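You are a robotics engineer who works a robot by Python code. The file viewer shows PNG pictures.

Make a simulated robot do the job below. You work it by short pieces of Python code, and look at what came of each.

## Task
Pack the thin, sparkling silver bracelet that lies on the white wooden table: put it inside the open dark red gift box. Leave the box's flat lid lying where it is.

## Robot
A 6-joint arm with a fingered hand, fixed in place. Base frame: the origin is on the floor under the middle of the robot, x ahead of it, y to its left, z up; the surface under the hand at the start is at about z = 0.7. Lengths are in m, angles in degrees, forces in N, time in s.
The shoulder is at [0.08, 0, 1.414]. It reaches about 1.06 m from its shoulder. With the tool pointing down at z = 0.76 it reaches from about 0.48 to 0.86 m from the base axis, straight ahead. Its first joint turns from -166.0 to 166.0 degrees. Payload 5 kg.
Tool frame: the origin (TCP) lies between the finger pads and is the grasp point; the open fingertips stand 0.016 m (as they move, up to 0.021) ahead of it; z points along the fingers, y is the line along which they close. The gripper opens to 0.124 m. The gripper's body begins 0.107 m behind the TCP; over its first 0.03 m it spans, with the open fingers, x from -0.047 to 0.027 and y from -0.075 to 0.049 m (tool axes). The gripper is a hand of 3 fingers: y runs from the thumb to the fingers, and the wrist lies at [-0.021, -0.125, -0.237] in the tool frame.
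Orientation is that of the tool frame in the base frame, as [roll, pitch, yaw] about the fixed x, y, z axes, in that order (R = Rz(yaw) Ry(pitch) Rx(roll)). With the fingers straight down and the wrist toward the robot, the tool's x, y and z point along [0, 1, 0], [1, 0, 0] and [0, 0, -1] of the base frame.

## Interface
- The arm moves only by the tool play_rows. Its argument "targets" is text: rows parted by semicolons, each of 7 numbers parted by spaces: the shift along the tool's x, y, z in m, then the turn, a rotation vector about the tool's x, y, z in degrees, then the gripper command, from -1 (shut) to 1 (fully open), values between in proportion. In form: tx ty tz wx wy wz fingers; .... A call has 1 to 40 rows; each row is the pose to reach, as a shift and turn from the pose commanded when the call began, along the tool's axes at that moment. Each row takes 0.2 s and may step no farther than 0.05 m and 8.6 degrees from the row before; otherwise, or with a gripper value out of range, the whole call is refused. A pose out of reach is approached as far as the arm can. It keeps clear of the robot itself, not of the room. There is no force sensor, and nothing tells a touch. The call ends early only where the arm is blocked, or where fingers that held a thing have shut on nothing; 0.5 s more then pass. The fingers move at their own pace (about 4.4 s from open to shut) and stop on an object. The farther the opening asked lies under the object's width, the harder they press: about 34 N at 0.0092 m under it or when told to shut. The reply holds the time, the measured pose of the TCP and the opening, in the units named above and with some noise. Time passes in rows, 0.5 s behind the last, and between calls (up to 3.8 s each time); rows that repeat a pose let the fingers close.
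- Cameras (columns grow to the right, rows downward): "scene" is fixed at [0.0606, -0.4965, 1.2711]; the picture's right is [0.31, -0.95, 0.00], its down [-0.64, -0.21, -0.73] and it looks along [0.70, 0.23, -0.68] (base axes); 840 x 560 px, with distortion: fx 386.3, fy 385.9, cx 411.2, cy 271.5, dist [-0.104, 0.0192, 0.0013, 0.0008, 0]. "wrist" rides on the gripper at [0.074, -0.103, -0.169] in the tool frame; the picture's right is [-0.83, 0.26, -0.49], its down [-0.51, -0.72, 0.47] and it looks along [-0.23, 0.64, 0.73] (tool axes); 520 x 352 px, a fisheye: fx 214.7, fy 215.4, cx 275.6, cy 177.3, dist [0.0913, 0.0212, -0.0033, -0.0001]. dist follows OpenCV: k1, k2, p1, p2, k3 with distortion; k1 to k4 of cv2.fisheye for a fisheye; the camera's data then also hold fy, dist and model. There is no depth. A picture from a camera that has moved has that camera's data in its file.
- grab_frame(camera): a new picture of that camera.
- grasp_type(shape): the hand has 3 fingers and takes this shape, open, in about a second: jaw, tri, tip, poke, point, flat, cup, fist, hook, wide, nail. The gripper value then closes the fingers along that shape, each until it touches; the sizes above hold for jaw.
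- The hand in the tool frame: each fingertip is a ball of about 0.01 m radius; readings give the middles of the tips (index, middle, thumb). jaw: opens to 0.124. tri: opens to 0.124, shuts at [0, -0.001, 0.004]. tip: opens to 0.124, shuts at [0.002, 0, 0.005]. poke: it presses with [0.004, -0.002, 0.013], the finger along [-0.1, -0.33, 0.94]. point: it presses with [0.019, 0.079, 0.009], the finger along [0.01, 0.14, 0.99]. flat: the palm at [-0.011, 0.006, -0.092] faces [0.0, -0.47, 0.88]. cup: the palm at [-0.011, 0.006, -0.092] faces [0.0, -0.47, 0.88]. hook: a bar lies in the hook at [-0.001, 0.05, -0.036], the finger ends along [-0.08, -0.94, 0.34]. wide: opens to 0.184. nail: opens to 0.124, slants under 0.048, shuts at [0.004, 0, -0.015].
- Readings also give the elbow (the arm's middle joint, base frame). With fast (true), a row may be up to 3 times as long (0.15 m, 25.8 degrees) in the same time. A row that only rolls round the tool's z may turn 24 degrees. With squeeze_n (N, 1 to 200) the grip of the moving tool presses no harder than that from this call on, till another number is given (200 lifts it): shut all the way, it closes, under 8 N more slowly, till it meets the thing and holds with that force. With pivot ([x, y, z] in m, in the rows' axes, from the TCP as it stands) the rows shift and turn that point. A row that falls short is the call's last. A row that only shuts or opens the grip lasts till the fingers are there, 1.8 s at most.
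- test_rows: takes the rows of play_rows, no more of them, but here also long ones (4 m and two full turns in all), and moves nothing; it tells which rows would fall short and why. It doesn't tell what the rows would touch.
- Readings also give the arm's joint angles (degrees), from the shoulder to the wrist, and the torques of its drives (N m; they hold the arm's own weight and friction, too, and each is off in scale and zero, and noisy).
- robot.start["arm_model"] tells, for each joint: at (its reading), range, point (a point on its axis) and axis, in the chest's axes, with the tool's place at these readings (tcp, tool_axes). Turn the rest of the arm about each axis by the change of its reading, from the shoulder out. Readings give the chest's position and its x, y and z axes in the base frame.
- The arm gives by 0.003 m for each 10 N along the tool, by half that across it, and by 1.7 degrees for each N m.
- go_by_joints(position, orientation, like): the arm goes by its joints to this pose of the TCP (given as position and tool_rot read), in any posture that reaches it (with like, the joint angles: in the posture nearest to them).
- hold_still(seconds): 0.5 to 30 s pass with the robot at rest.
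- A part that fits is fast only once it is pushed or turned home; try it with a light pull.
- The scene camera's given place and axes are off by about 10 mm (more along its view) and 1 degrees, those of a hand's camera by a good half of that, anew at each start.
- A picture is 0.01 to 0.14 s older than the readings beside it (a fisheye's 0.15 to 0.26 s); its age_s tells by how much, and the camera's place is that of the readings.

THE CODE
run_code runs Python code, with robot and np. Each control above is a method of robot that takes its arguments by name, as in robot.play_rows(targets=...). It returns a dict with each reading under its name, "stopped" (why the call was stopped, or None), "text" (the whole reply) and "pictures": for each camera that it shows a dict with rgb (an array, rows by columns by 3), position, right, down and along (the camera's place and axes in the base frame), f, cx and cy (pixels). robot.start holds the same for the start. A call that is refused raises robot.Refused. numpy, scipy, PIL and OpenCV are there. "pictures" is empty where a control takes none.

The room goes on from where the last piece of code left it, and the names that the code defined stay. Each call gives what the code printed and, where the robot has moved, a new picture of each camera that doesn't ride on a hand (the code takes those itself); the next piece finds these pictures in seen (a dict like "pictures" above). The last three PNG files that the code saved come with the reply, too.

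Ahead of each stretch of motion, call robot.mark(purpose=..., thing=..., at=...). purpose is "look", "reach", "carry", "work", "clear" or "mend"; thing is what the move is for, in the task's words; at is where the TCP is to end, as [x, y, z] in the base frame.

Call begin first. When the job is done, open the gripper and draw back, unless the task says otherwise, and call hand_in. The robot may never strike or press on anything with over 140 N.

Request:
begin()

```text
The code runs in /workdir/runs/start0.
time_s: 0.0
position: [0.4986, 0.1997, 0.9705]
tool_rot: [180.0, 0.0, 90.0]
opening: 0.1237
shape: jaw
fingertips: [[0.0086, 0.0715, 0.0042], [-0.0167, 0.0719, 0.005], [0.0001, -0.0721, 0.0015]]
joint angles: [-31.3, 0.0, 0.0, 130.7, -18.4, -97.5, 23.4]
joint torques: [0.72, 12.89, -0.07, 9.42, -0.36, 1.48, 0.13]
elbow: [0.1134, 0.0213, 1.0002]
chest position: [0.0005, 0.0003, 1.4139]
chest axes: [[1.0, -0.0002, 0.0], [0.0002, 1.0, 0.0], [0.0, 0.0, 1.0]]
at 0 s; pictures: scene
```

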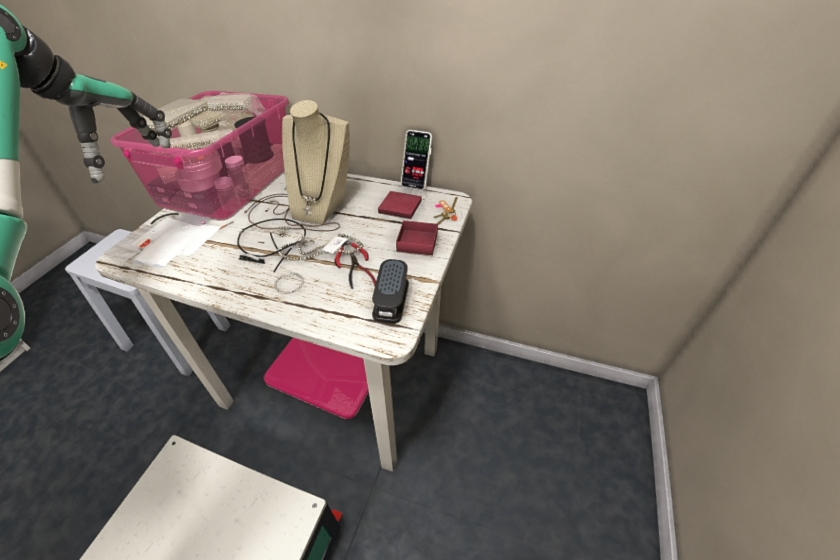

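```python
import cv2, json
from PIL import Image
print(robot.start.keys())
print(robot.start['arm_model'])
s=robot.grab_frame(camera='scene')
P=s['pictures']['scene']
print({k:v for k,v in P.items() if k!='rgb'})
im=P['rgb']
Image.fromarray(cv2.resize(im[170:340,220:490],None,fx=5,fy=5,interpolation=cv2.INTER_CUBIC)).save('s1.png')
w=robot.grab_frame(camera='wrist')
W=w['pictures']['wrist']
print({k:v for k,v in W.items() if k!='rgb'})
Image.fromarray(cv2.resize(W['rgb'],None,fx=2.5,fy=2.5,interpolation=cv2.INTER_CUBIC)).save('w1.png')
```

```text
dict_keys(['stopped', 'text', 'time_s', 'position', 'tool_rot', 'opening', 'shape', 'fingertips', 'joint angles', 'joint torques', 'elbow', 'chest position', 'chest axes', 'pictures', 'arm_model'])
{'at': [-31.31, -0.04, 0.0, 130.7, -18.39, -97.49, 23.44], 'range': [[-164.0, 164.0], [-66.0, 124.0], [0.0, 0.0], [2.0, 147.0], [-164.0, 164.0], [-115.0, 55.0], [-172.0, 172.0]], 'point': [[0.08, 0.0, 0.1069], [0.08, 0.0, 0.0002], [0.0799, -0.0001, -0.1243], [0.1136, 0.0204, -0.4148], [0.212, 0.0802, -0.3682], [0.3742, 0.1789, -0.2051], [0.4163, 0.1789, -0.261]], 'axis': [[0.0, 0.0, -1.0], [0.5196, -0.8544, 0.0], [0.0, 0.0, 0.0], [0.5196, -0.8544, 0.0], [0.6482, 0.3942, 0.6515], [0.3175, -0.9176, 0.2393], [0.6018, -0.0001, -0.7986]], 'slides': [False, False, False, False, False, False, False], 'tcp': [0.499, 0.2002, -0.4426], 'tool_axes': [[0.0002, 1.0, 0.0001], [1.0, -0.0002, 0.0], [0.0, 0.0001, -1.0]]}
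{'position': array([ 0.0606, -0.4965,  1.2711]), 'right': array([ 0.3144, -0.9493,  0.    ]), 'down': array([-0.6437, -0.2132, -0.735 ]), 'along': array([ 0.6977,  0.2311, -0.6781]), 'f': 386.3, 'cx': 411.2, 'cy': 271.5, 'fy': 385.9, 'dist': array([-0.104 ,  0.0192,  0.0013,  0.0008,  0.    ]), 'model': 'radial', 'age_s': 0.079}
{'position': array([0.3962, 0.2743, 1.1389]), 'right': array([ 0.261 , -0.8309,  0.4915]), 'down': array([-0.7229, -0.5057, -0.4709]), 'along': array([ 0.6398, -0.2324, -0.7326]), 'f': 214.7, 'cx': 275.6, 'cy': 177.3, 'fy': 215.4, 'dist': array([ 0.0913,  0.0212, -0.0033, -0.0001]), 'model': 'fisheye', 'age_s': 0.171}
at 0 s; pictures: s1.png, w1.png
```

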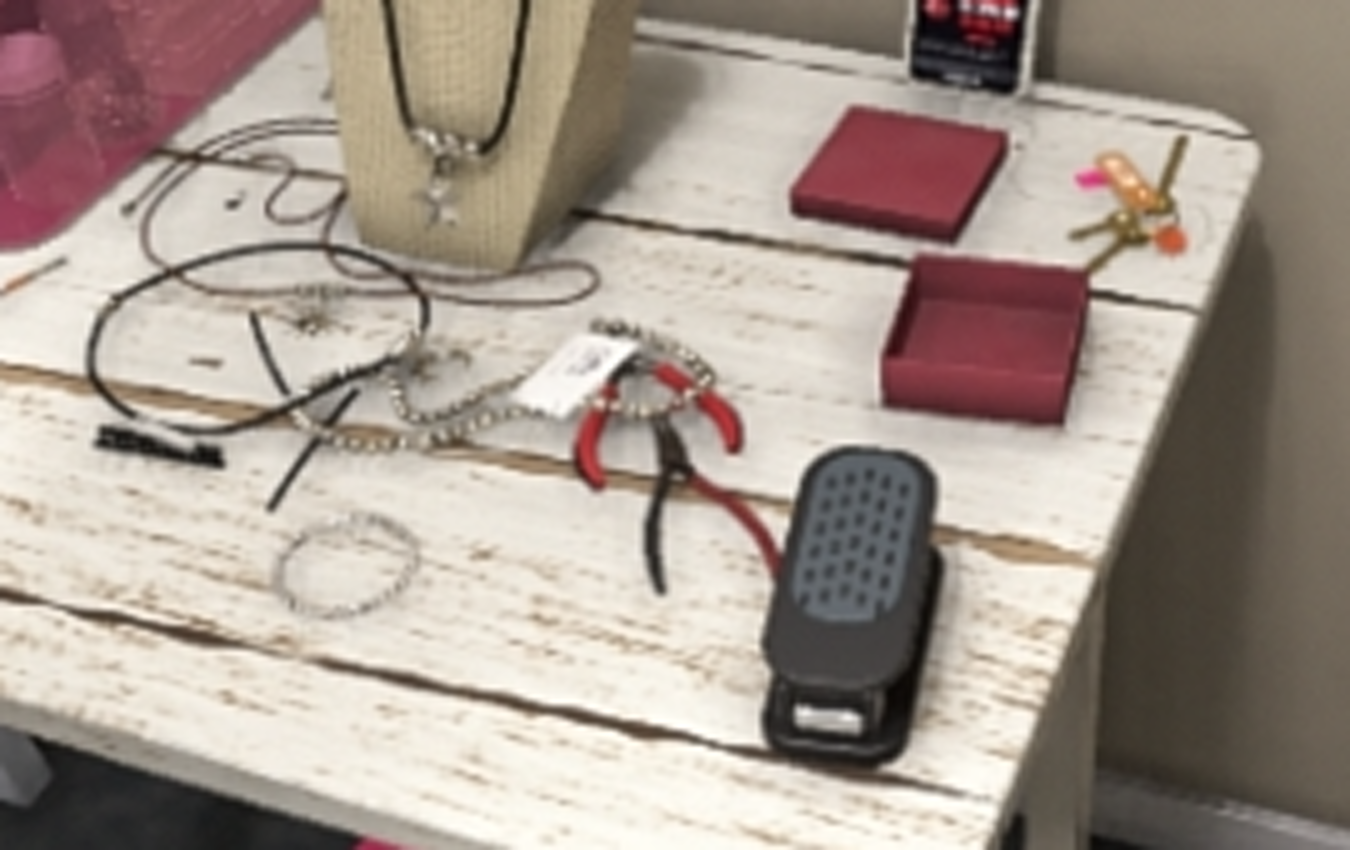

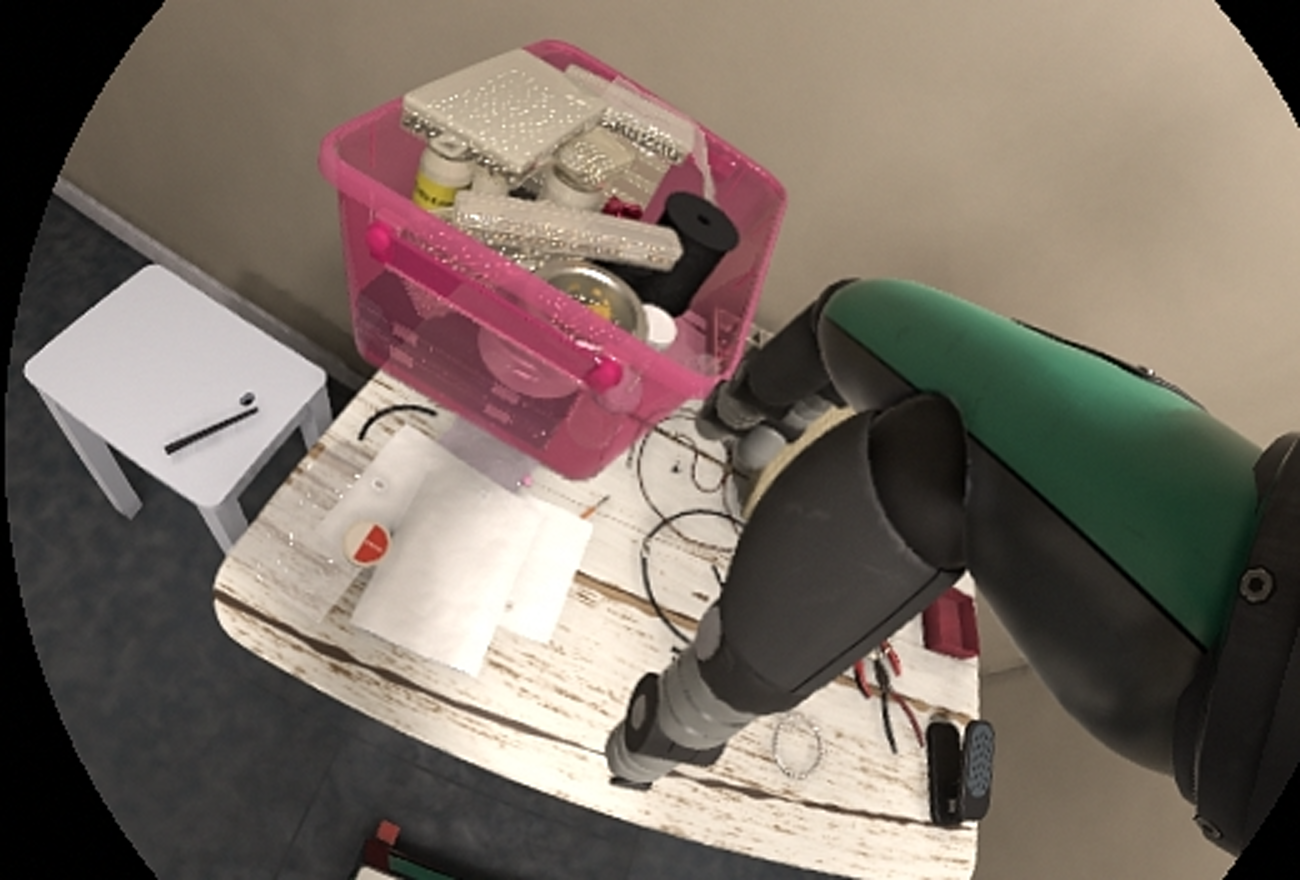

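```python
from scipy.spatial.transform import Rotation as Rot
def Kof(P): return np.array([[P['f'],0,P['cx']],[0,P['fy'],P['cy']],[0,0,1.]])
def Rof(P): return np.stack([P['right'],P['down'],P['along']],1)
def ray(P,uv):
    uv=np.array(uv,float).reshape(-1,1,2)
    if P['model']=='fisheye': n=cv2.fisheye.undistortPoints(uv,Kof(P),np.array(P['dist'],float))
    else: n=cv2.undistortPointsIter(uv,Kof(P),np.array(P['dist'],float),None,None,(3,100,1e-9))
    n=n.reshape(-1,2); d=np.c_[n,np.ones(len(n))]@Rof(P).T
    return d/np.linalg.norm(d,axis=1)[:,None]
def onz(P,uv,z):
    d=ray(P,uv); t=(z-P['position'][2])/d[:,2]
    return P['position']+d*t[:,None]
def proj(P,X):
    Xc=(np.array(X,float).reshape(-1,3)-P['position'])@Rof(P)
    if P['model']=='fisheye': uv,_=cv2.fisheye.projectPoints(Xc.reshape(-1,1,3),np.zeros(3),np.zeros(3),Kof(P),np.array(P['dist'],float))
    else: uv,_=cv2.projectPoints(Xc,np.zeros(3),np.zeros(3),Kof(P),np.array(P['dist'],float))
    return uv.reshape(-1,2)
def tri(obs):
    A=np.zeros((3,3));b=np.zeros(3)
    for P,uv in obs:
        d=ray(P,uv)[0];M=np.eye(3)-np.outer(d,d);A+=M;b+=M@P['position']
    X=np.linalg.solve(A,b)
    return X,[np.round(proj(P,X)[0]-uv,1) for P,uv in obs]
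def avg(cam,n=8):
    Ps=[robot.grab_frame(camera=cam)['pictures'][cam] for i in range(n)]
    Q=dict(Ps[-1]);Q['rgb']=np.mean([p['rgb'].astype(float) for p in Ps],0).round().astype(np.uint8)
    for k in ['position','right','down','along']: Q[k]=np.mean([p[k] for p in Ps],0)
    return Q
def crop(P,x0,y0,x1,y1,k,name,pts=None):
    im=cv2.resize(P['rgb'][y0:y1,x0:x1],None,fx=k,fy=k,interpolation=cv2.INTER_CUBIC).copy()
    st=10 if k>=8 else 20
    for x in range((x0//st+1)*st,x1,st):
        u=int((x-x0+.5)*k);cv2.line(im,(u,0),(u,8),(0,0,255),1);cv2.putText(im,str(x),(u-12,20),0,.4,(0,0,255),1)
    for y in range((y0//st+1)*st,y1,st):
        v=int((y-y0+.5)*k);cv2.line(im,(0,v),(8,v),(0,0,255),1);cv2.putText(im,str(y),(10,v+4),0,.4,(0,0,255),1)
    if pts is not None:
        for p in pts: cv2.circle(im,(int((p[0]-x0+.5)*k),int((p[1]-y0+.5)*k)),2,(0,200,0),-1)
    Image.fromarray(im).save(name)
S0=avg('scene');W0=avg('wrist')
crop(S0,260,255,320,305,16,'a.png');crop(W0,290,270,350,320,16,'b.png');crop(S0,370,180,470,265,11,'c.png')
print(tri([(S0,(289.2,282.5)),(W0,(318.7,298))]))
```

```text
(array([ 0.52118964, -0.07104654,  0.70753354]), [array([-1.4,  1.9]), array([ 1.4, -1.5])])
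at 0 s; pictures: a.png, b.png, c.png
```

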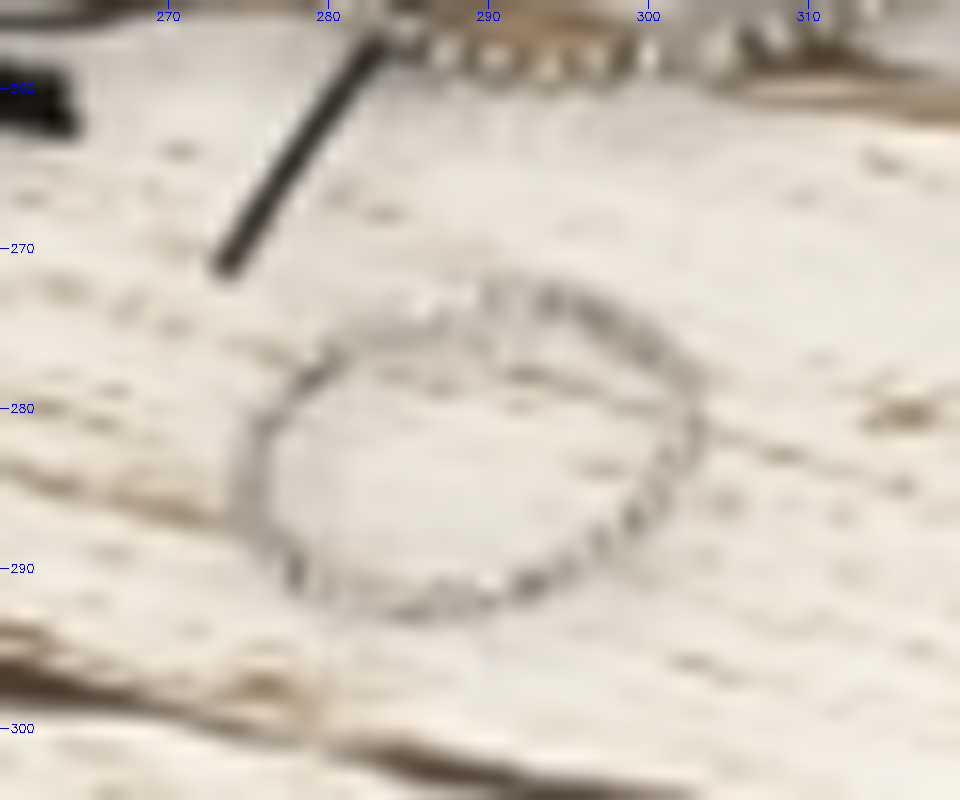

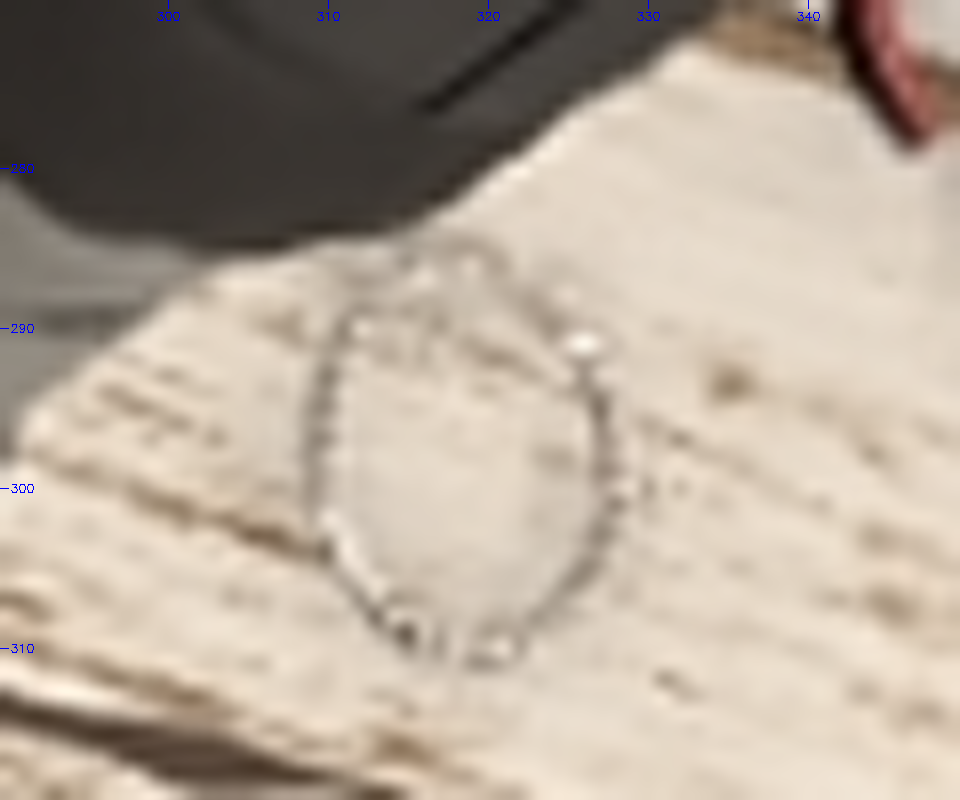

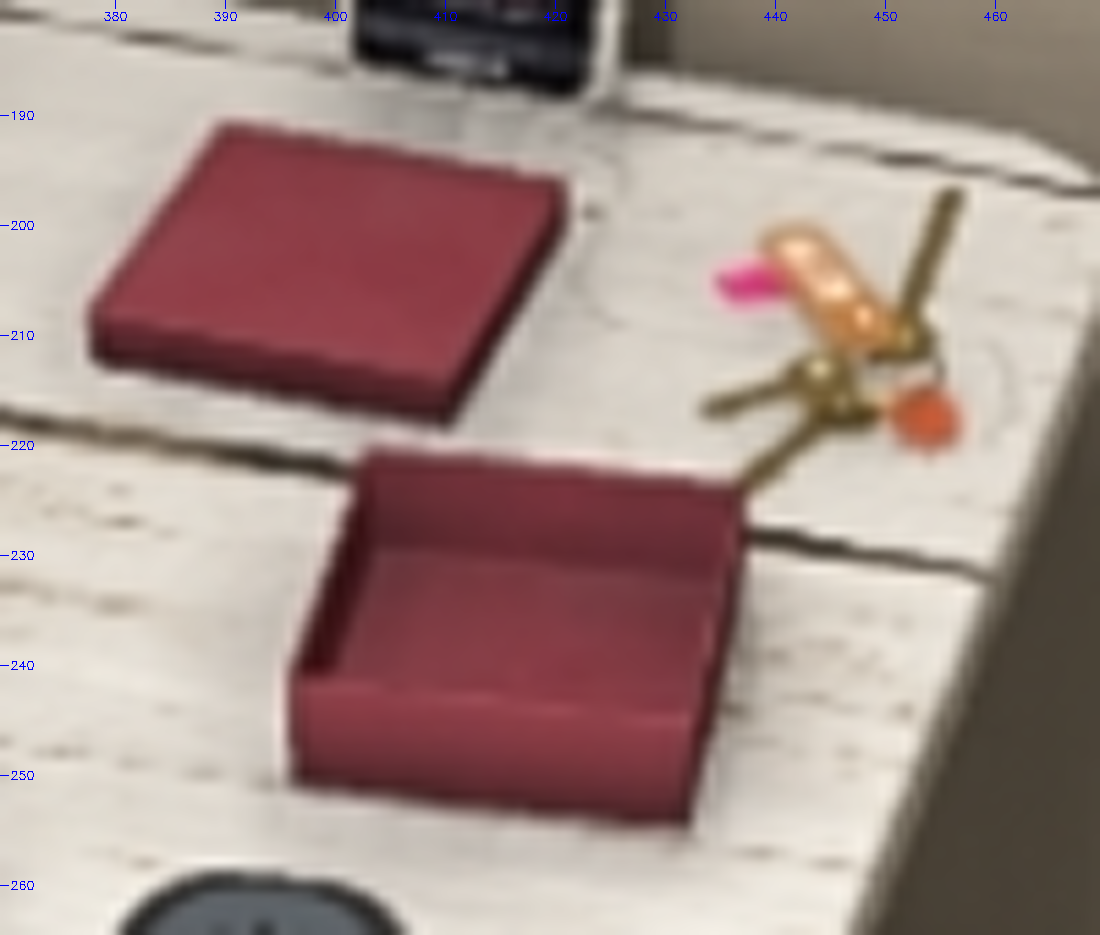

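```python
np.set_printoptions(precision=4,suppress=True)
bs=[(275,285),(276,281),(279,278),(283,275.5),(287,274),(291,273),(296,274),(300,276),(302.7,279),(302.7,282),(301,285),(297,288.7),(292.5,291),(287,292.3),(282,292),(278,290.3)]
bw=[(309.4,299),(310,293),(311.5,290),(315,287),(319,285.5),(323,288),(326,291),(327,295),(327.6,300),(326,305),(322,309.5),(318,310.4),(314.5,309),(310,303.7)]
for z in (0.70,0.71):
    a=onz(S0,bs,z);b=onz(W0,bw,z)
    print(z,cv2.fitEllipse((a[:,:2]*1000).astype(np.float32)),cv2.fitEllipse((b[:,:2]*1000).astype(np.float32)))
    bot=onz(S0,[(396.3,250.7),(432,254.8)],z);print(bot,np.linalg.norm(bot[0]-bot[1]))
    for h in (.025,.03,.035):
        t=onz(S0,[(396,241),(433,244.8),(437.4,223.8),(402.6,220.2)],z+h);print(h,t[:,:2].tolist(),t.mean(0))
print(onz(S0,[(273.5,271.3),(283,258),(353,288),(373,318),(400,323),(390,260),(264,262),(290,218),(322,224)],0.70))
crop(W0,320,220,420,340,9,'a.png');crop(S0,320,220,450,340,9,'b.png');crop(S0,0,0,240,240,5,'c.png')
```

```text
0.7 ((532.9524536132812, -64.36680603027344), (57.76607894897461, 59.03907012939453), 44.56454086303711) ((518.5720825195312, -73.67282104492188), (57.55464172363281, 60.26472854614258), 71.6868667602539)
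[[ 0.7049 -0.2467  0.7   ]
 [ 0.7167 -0.3293  0.7   ]] 0.08344101522638224
0.025 [[0.7091590701643213, -0.2451192749951432], [0.7223730543667451, -0.32910493593880485], [0.8037448649169631, -0.3169518868701129], [0.7914872772138098, -0.23226853010270193]] [ 0.7567 -0.2809  0.725 ]
0.03 [[0.7032209721038534, -0.24742087474798016], [0.7163139712833653, -0.33063757706736363], [0.7969407551850737, -0.31859579927745485], [0.7847953958989059, -0.2346877891202564]] [ 0.7503 -0.2828  0.73  ]
0.035 [[0.6972828740433853, -0.24972247450081717], [0.7102548881999854, -0.3321702181959225], [0.7901366454531843, -0.3202397116847968], [0.778103514584002, -0.23710704813781086]] [ 0.7439 -0.2848  0.735 ]
0.71 ((524.6815185546875, -71.93348693847656), (56.75459671020508, 58.005252838134766), 44.56427001953125) ((515.783935546875, -65.7445297241211), (56.24330139160156, 58.89162826538086), 71.6869125366211)
[[ 0.6936 -0.2511  0.71  ]
 [ 0.7053 -0.3322  0.71  ]] 0.08197995735164258
0.025 [[0.6972828740433853, -0.24972247450081717], [0.7102548881999854, -0.3321702181959225], [0.7901366454531843, -0.3202397116847968], [0.778103514584002, -0.23710704813781086]] [ 0.7439 -0.2848  0.735 ]
0.03 [[0.6913447759829171, -0.25202407425365414], [0.7041958051166056, -0.33370285932448135], [0.7833325357212948, -0.3218836240921388], [0.771411633269098, -0.23952630715536533]] [ 0.7376 -0.2868  0.74  ]
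0.035 [[0.685406677922449, -0.2543256740064912], [0.6981367220332259, -0.3352355004530402], [0.7765284259894054, -0.32352753649948074], [0.7647197519541941, -0.2419455661729198]] [ 0.7312 -0.2888  0.745 ]
[[ 0.5532 -0.0123  0.7   ]
 [ 0.5993 -0.0079  0.7   ]
 [ 0.5617 -0.2024  0.7   ]
 [ 0.4991 -0.2735  0.7   ]
 [ 0.5038 -0.3272  0.7   ]
 [ 0.6695 -0.2445  0.7   ]
 [ 0.5733  0.0266  0.7   ]
 [ 0.7445  0.0629  0.7   ]
 [ 0.7461 -0.0308  0.7   ]]
at 0 s; pictures: a.png, b.png, c.png
```

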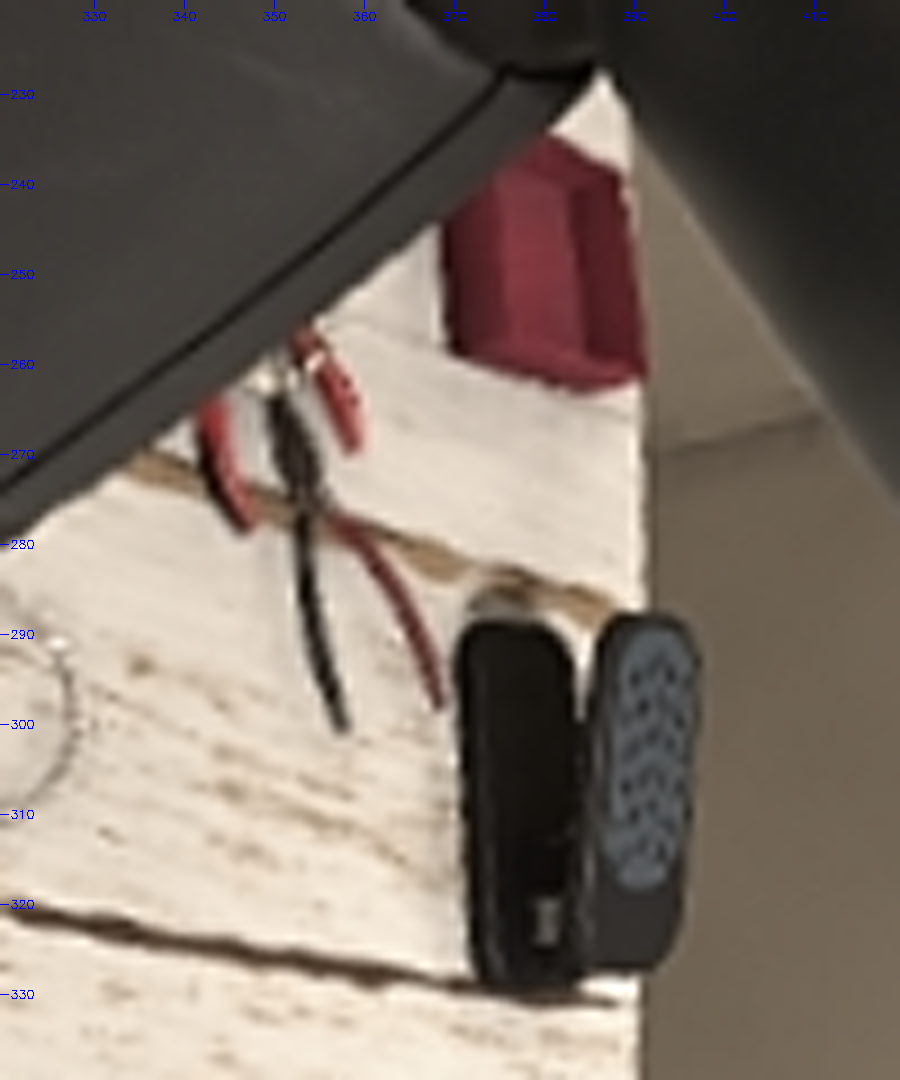

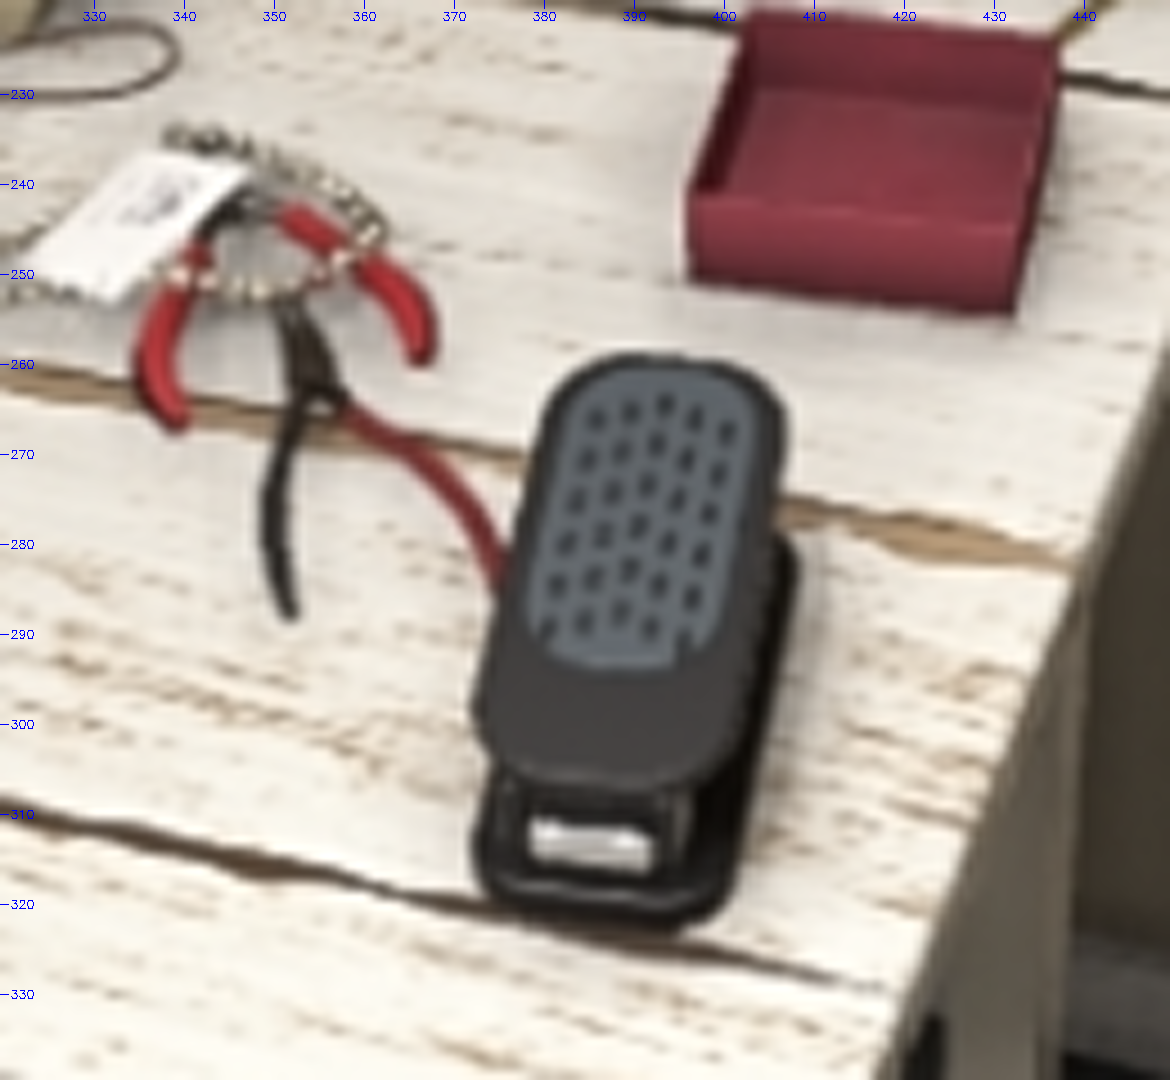

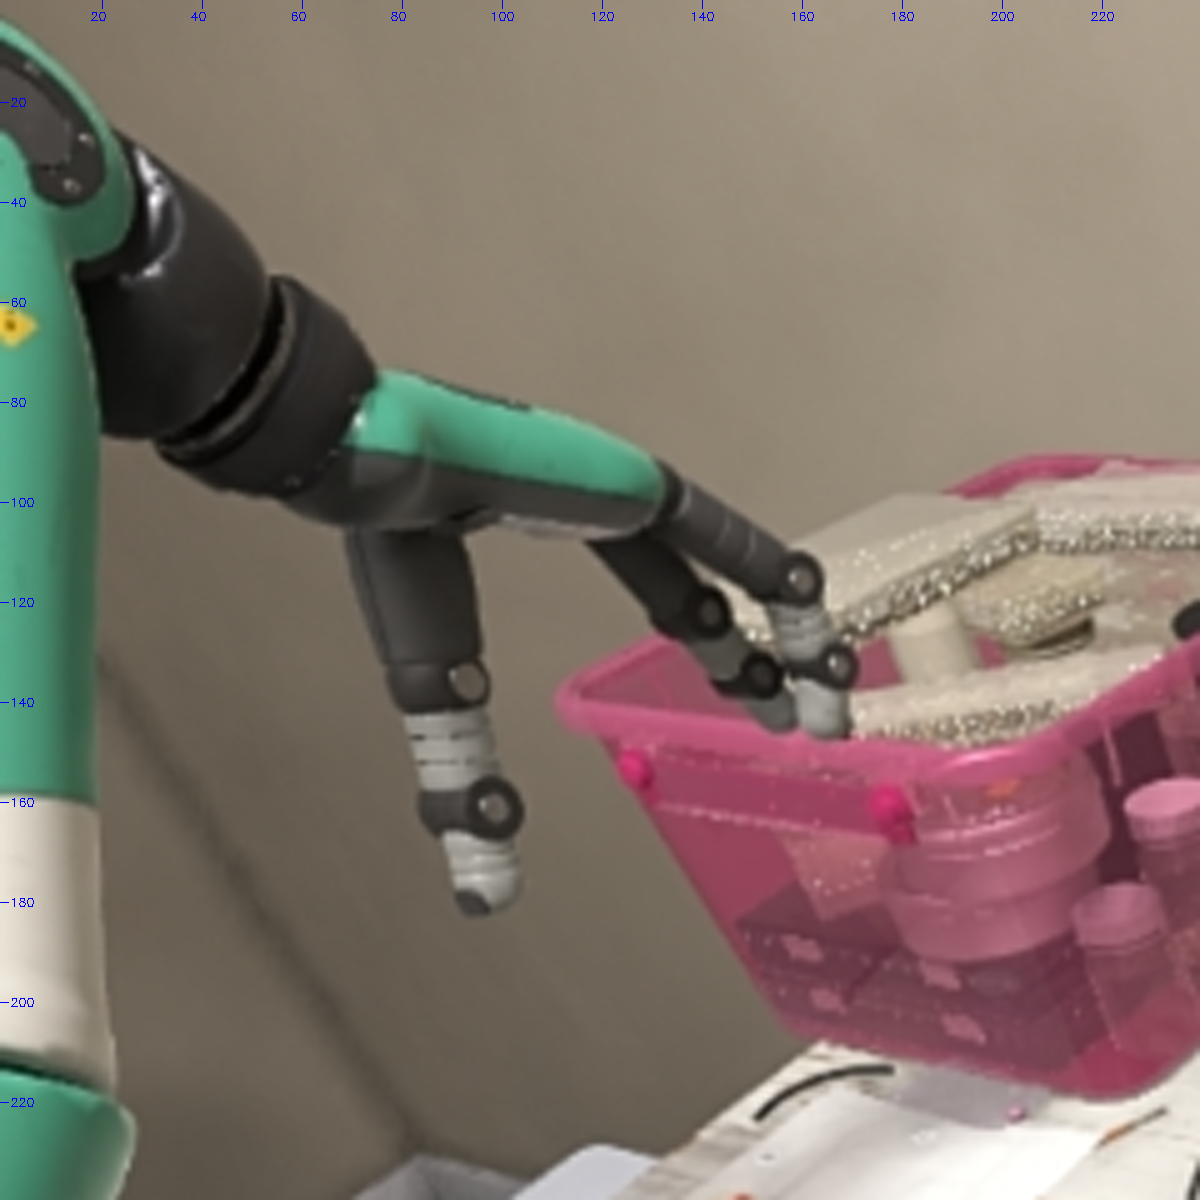

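```python
def RR(rpy): return Rot.from_euler('xyz',rpy,degrees=True)
cmd={'p':np.array(robot.start['position'],float),'R':RR([180,0,90]),'g':1.0}
def rows(poses):
    out=[]
    for p,R,g in poses:
        t=cmd['R'].inv().apply(np.array(p)-cmd['p']);w=(cmd['R'].inv()*R).as_rotvec(degrees=True)
        out.append(' '.join('%.5f'%v for v in [*t,*w,g]))
    return '; '.join(out)
def show(r):
    for k in ['stopped','time_s','position','tool_rot','opening','fingertips','joint angles','joint torques']: print(k,r.get(k))
def play(poses,**kw):
    r=robot.play_rows(targets=rows(poses),**kw)
    cmd['p'],cmd['R'],cmd['g']=np.array(poses[-1][0],float),poses[-1][1],poses[-1][2]
    show(r);return r
def line(p,R,g,n,ease=True,frm=None):
    p0,R0,g0=frm or (cmd['p'],cmd['R'],cmd['g'])
    w=(R0.inv()*R).as_rotvec();o=[]
    for i in range(1,n+1):
        u=i/n;s=(3*u*u-2*u**3) if ease else u
        o.append((p0+(np.array(p)-p0)*s,R0*Rot.from_rotvec(w*s),g0+(g-g0)*u))
    return o
Rg=RR([180,0,53])
print(robot.test_rows(targets=rows([((0.497,-0.05,0.82),Rg,0),((0.497,-0.053,0.695),Rg,0),((0.497,-0.053,0.80),Rg,0),((0.725,-0.265,0.80),Rg,0),((0.725,-0.265,0.70),Rg,0)]))['text'])
print(robot.test_rows(targets=rows([((0.545,-0.088,0.82),Rg,0),((0.545,-0.088,0.695),Rg,0),((0.775,-0.3,0.80),Rg,0),((0.775,-0.3,0.70),Rg,0)]))['text'])
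for a,b in [((351.7,287.8),(357.4,300.5)),((339.5,266.7),(347.3,278.3)),((366,259.5),(358.7,269.2)),((396.3,250.7),(369.4,258.6)),((433,244.8),(391.5,261.5)),((437.4,223.8),(388,239)),((151,222.8),(144,175)),((177.5,213.5),(173.5,164.5)),((202.7,222.2),(210.6,192.2))]:
    print(tri([(S0,a),(W0,b)]))
print(s['text'])
```

```text
every row is in reach
fingertips at the last pose, as now bent (base frame): [[0.787, -0.3, 0.696], [0.773, -0.321, 0.695], [0.668, -0.221, 0.698]]
would fall short: row 4 (row 4: the arm is stretched; short by 0.004 m and 0.0 degrees; no clear posture reaches the last pose from here)
fingertips at the last pose, as now bent (base frame): [[0.837, -0.335, 0.696], [0.823, -0.356, 0.695], [0.718, -0.256, 0.698]]
(array([ 0.5485, -0.2047,  0.7096]), [array([-0.9,  1.5]), array([ 0.9, -1. ])])
(array([ 0.5967, -0.1537,  0.7122]), [array([-0.8,  1.4]), array([ 0.9, -0.9])])
(array([ 0.6384, -0.1983,  0.7106]), [array([-0.7,  1.4]), array([ 0.8, -0.8])])
(array([ 0.692 , -0.2501,  0.7067]), [array([-0.6,  1.5]), array([ 0.8, -0.8])])
(array([ 0.7043, -0.3323,  0.7347]), [array([-0.7,  1.7]), array([ 0.9, -0.9])])
(array([ 0.7851, -0.32  ,  0.7325]), [array([-0.7,  2.1]), array([ 1., -1.])])
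(array([0.5956, 0.4077, 0.709 ]), [array([-2.2,  1.9]), array([ 2.8, -2.1])])
(array([0.6568, 0.3723, 0.7045]), [array([-1.7,  1.9]), array([ 2.3, -1.9])])
(array([0.6414, 0.2674, 0.708 ]), [array([-1.6,  2. ]), array([ 2.1, -1.9])])
taken
at 0 s; pictures: scene
```

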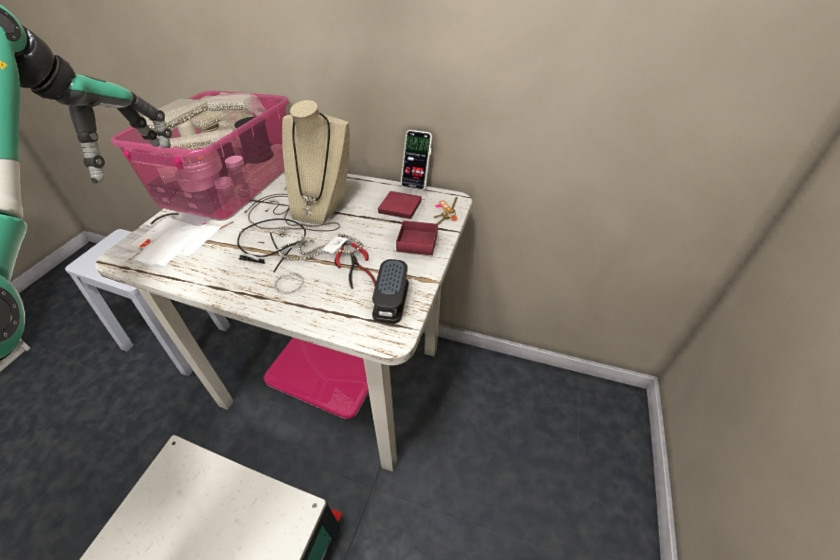

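```python
robot.mark(purpose='reach',thing='thin silver bracelet',at=[0.497,-0.053,0.81])
r=robot.grasp_type(shape='nail');show(r)
G=lambda o:2*o/0.124-1
r1=play(line((0.497,-0.053,0.81),Rg,G(0.018),16))
S1=avg('scene');W1=avg('wrist')
r1=robot.grab_frame(camera='wrist');print(r1['text'])
crop(W1,0,0,520,352,2.5,'a.png');crop(S1,150,100,400,320,5,'b.png')
```

```text
stopped None
time_s 0.9
position [0.4986, 0.1997, 0.9706]
tool_rot [180.0, 0.0, 90.0]
opening 0.1191
fingertips [[0.0006, 0.067, 0.0037], [-0.013, -0.0036, -0.0511], [0.0001, -0.0721, 0.0015]]
joint angles [-31.3, 0.0, 0.0, 130.7, -18.4, -97.5, 23.5]
joint torques [0.67, 12.54, 0.09, 9.18, -0.32, 1.45, 0.12]
stopped None
time_s 4.8
position [0.496, -0.0531, 0.8096]
tool_rot [-179.9, 0.2, 53.0]
opening 0.0212
fingertips [[0.0048, 0.0184, -0.0138], [-0.0129, -0.0045, -0.057], [0.0025, -0.022, -0.0161]]
joint angles [-1.1, -14.1, 0.0, 117.4, -22.7, -74.1, 38.7]
joint torques [0.6, 7.22, 0.18, 10.96, -0.63, 1.16, 0.11]
taken
at 5 s; pictures: scene, a.png, b.png
```

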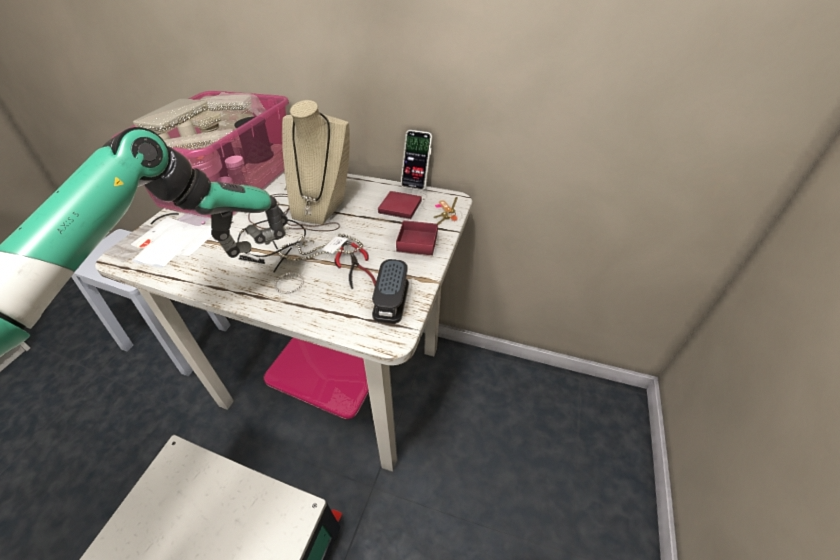

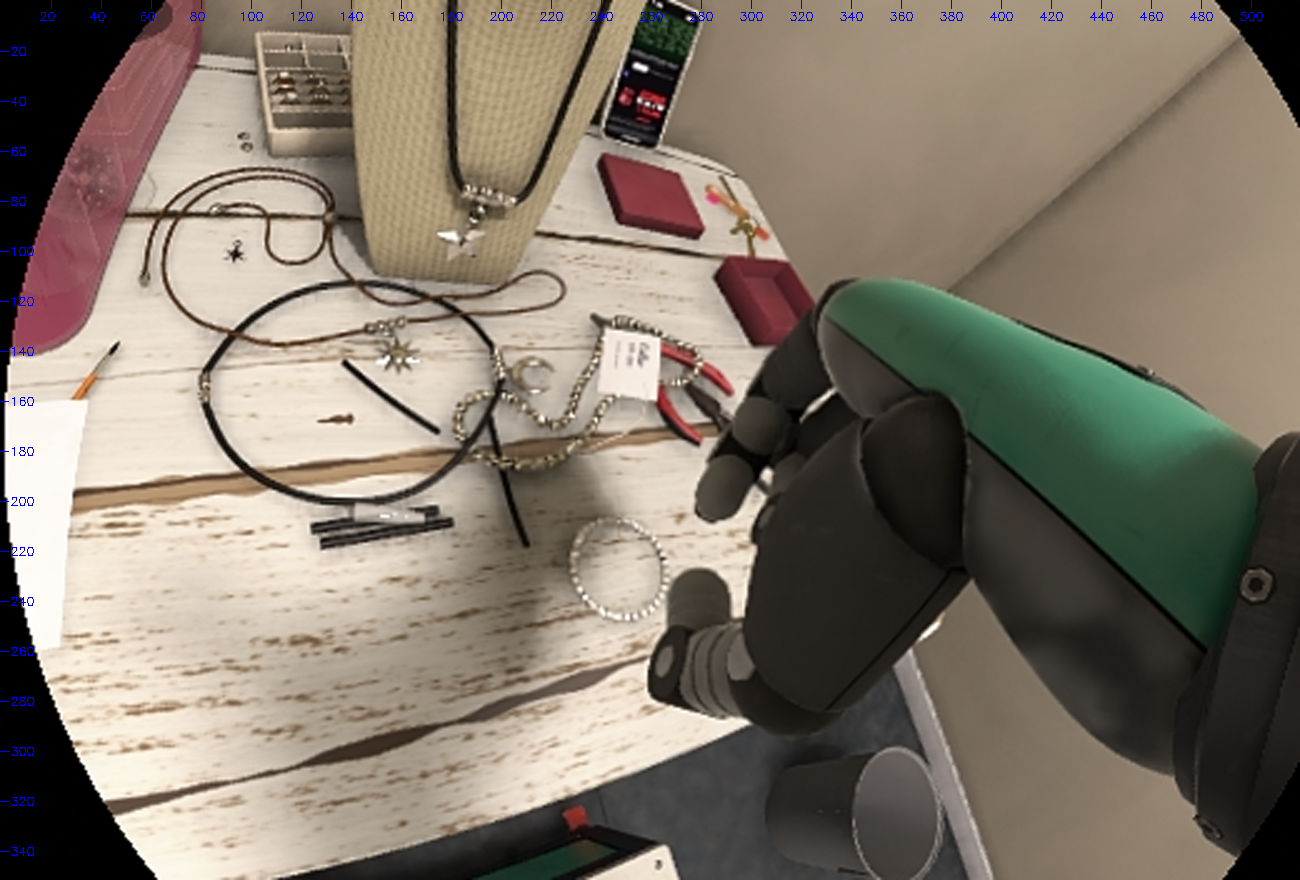

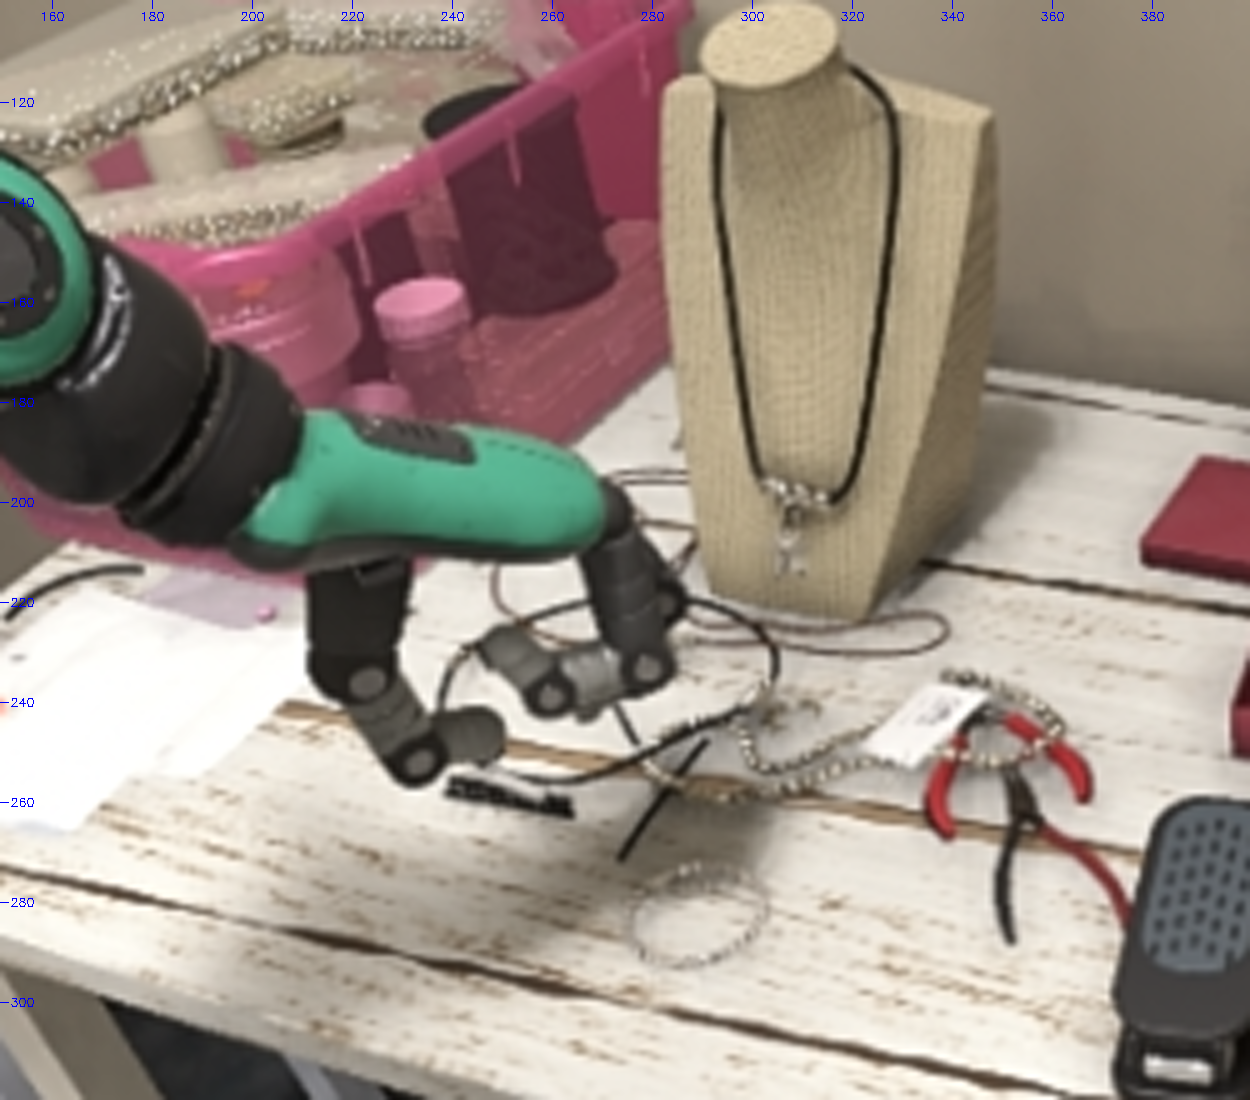

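```python
crop(W1,215,170,315,295,9,'a.png');crop(S1,200,190,310,300,10,'b.png');crop(W0,200,150,340,320,7,'c.png')
print({k:v for k,v in W1.items() if k!='rgb'}); print(r1.keys())
```

```text
{'position': array([0.4581, 0.0686, 0.978 ]), 'right': array([-0.2893, -0.8206,  0.4927]), 'down': array([-0.8825,  0.0293, -0.4695]), 'along': array([ 0.3709, -0.5707, -0.7326]), 'f': 214.7, 'cx': 275.6, 'cy': 177.3, 'fy': 215.4, 'dist': array([ 0.0913,  0.0212, -0.0033, -0.0001]), 'model': 'fisheye', 'age_s': 0.198}
dict_keys(['stopped', 'text', 'taken', 'pictures'])
at 5 s; pictures: a.png, b.png, c.png
```

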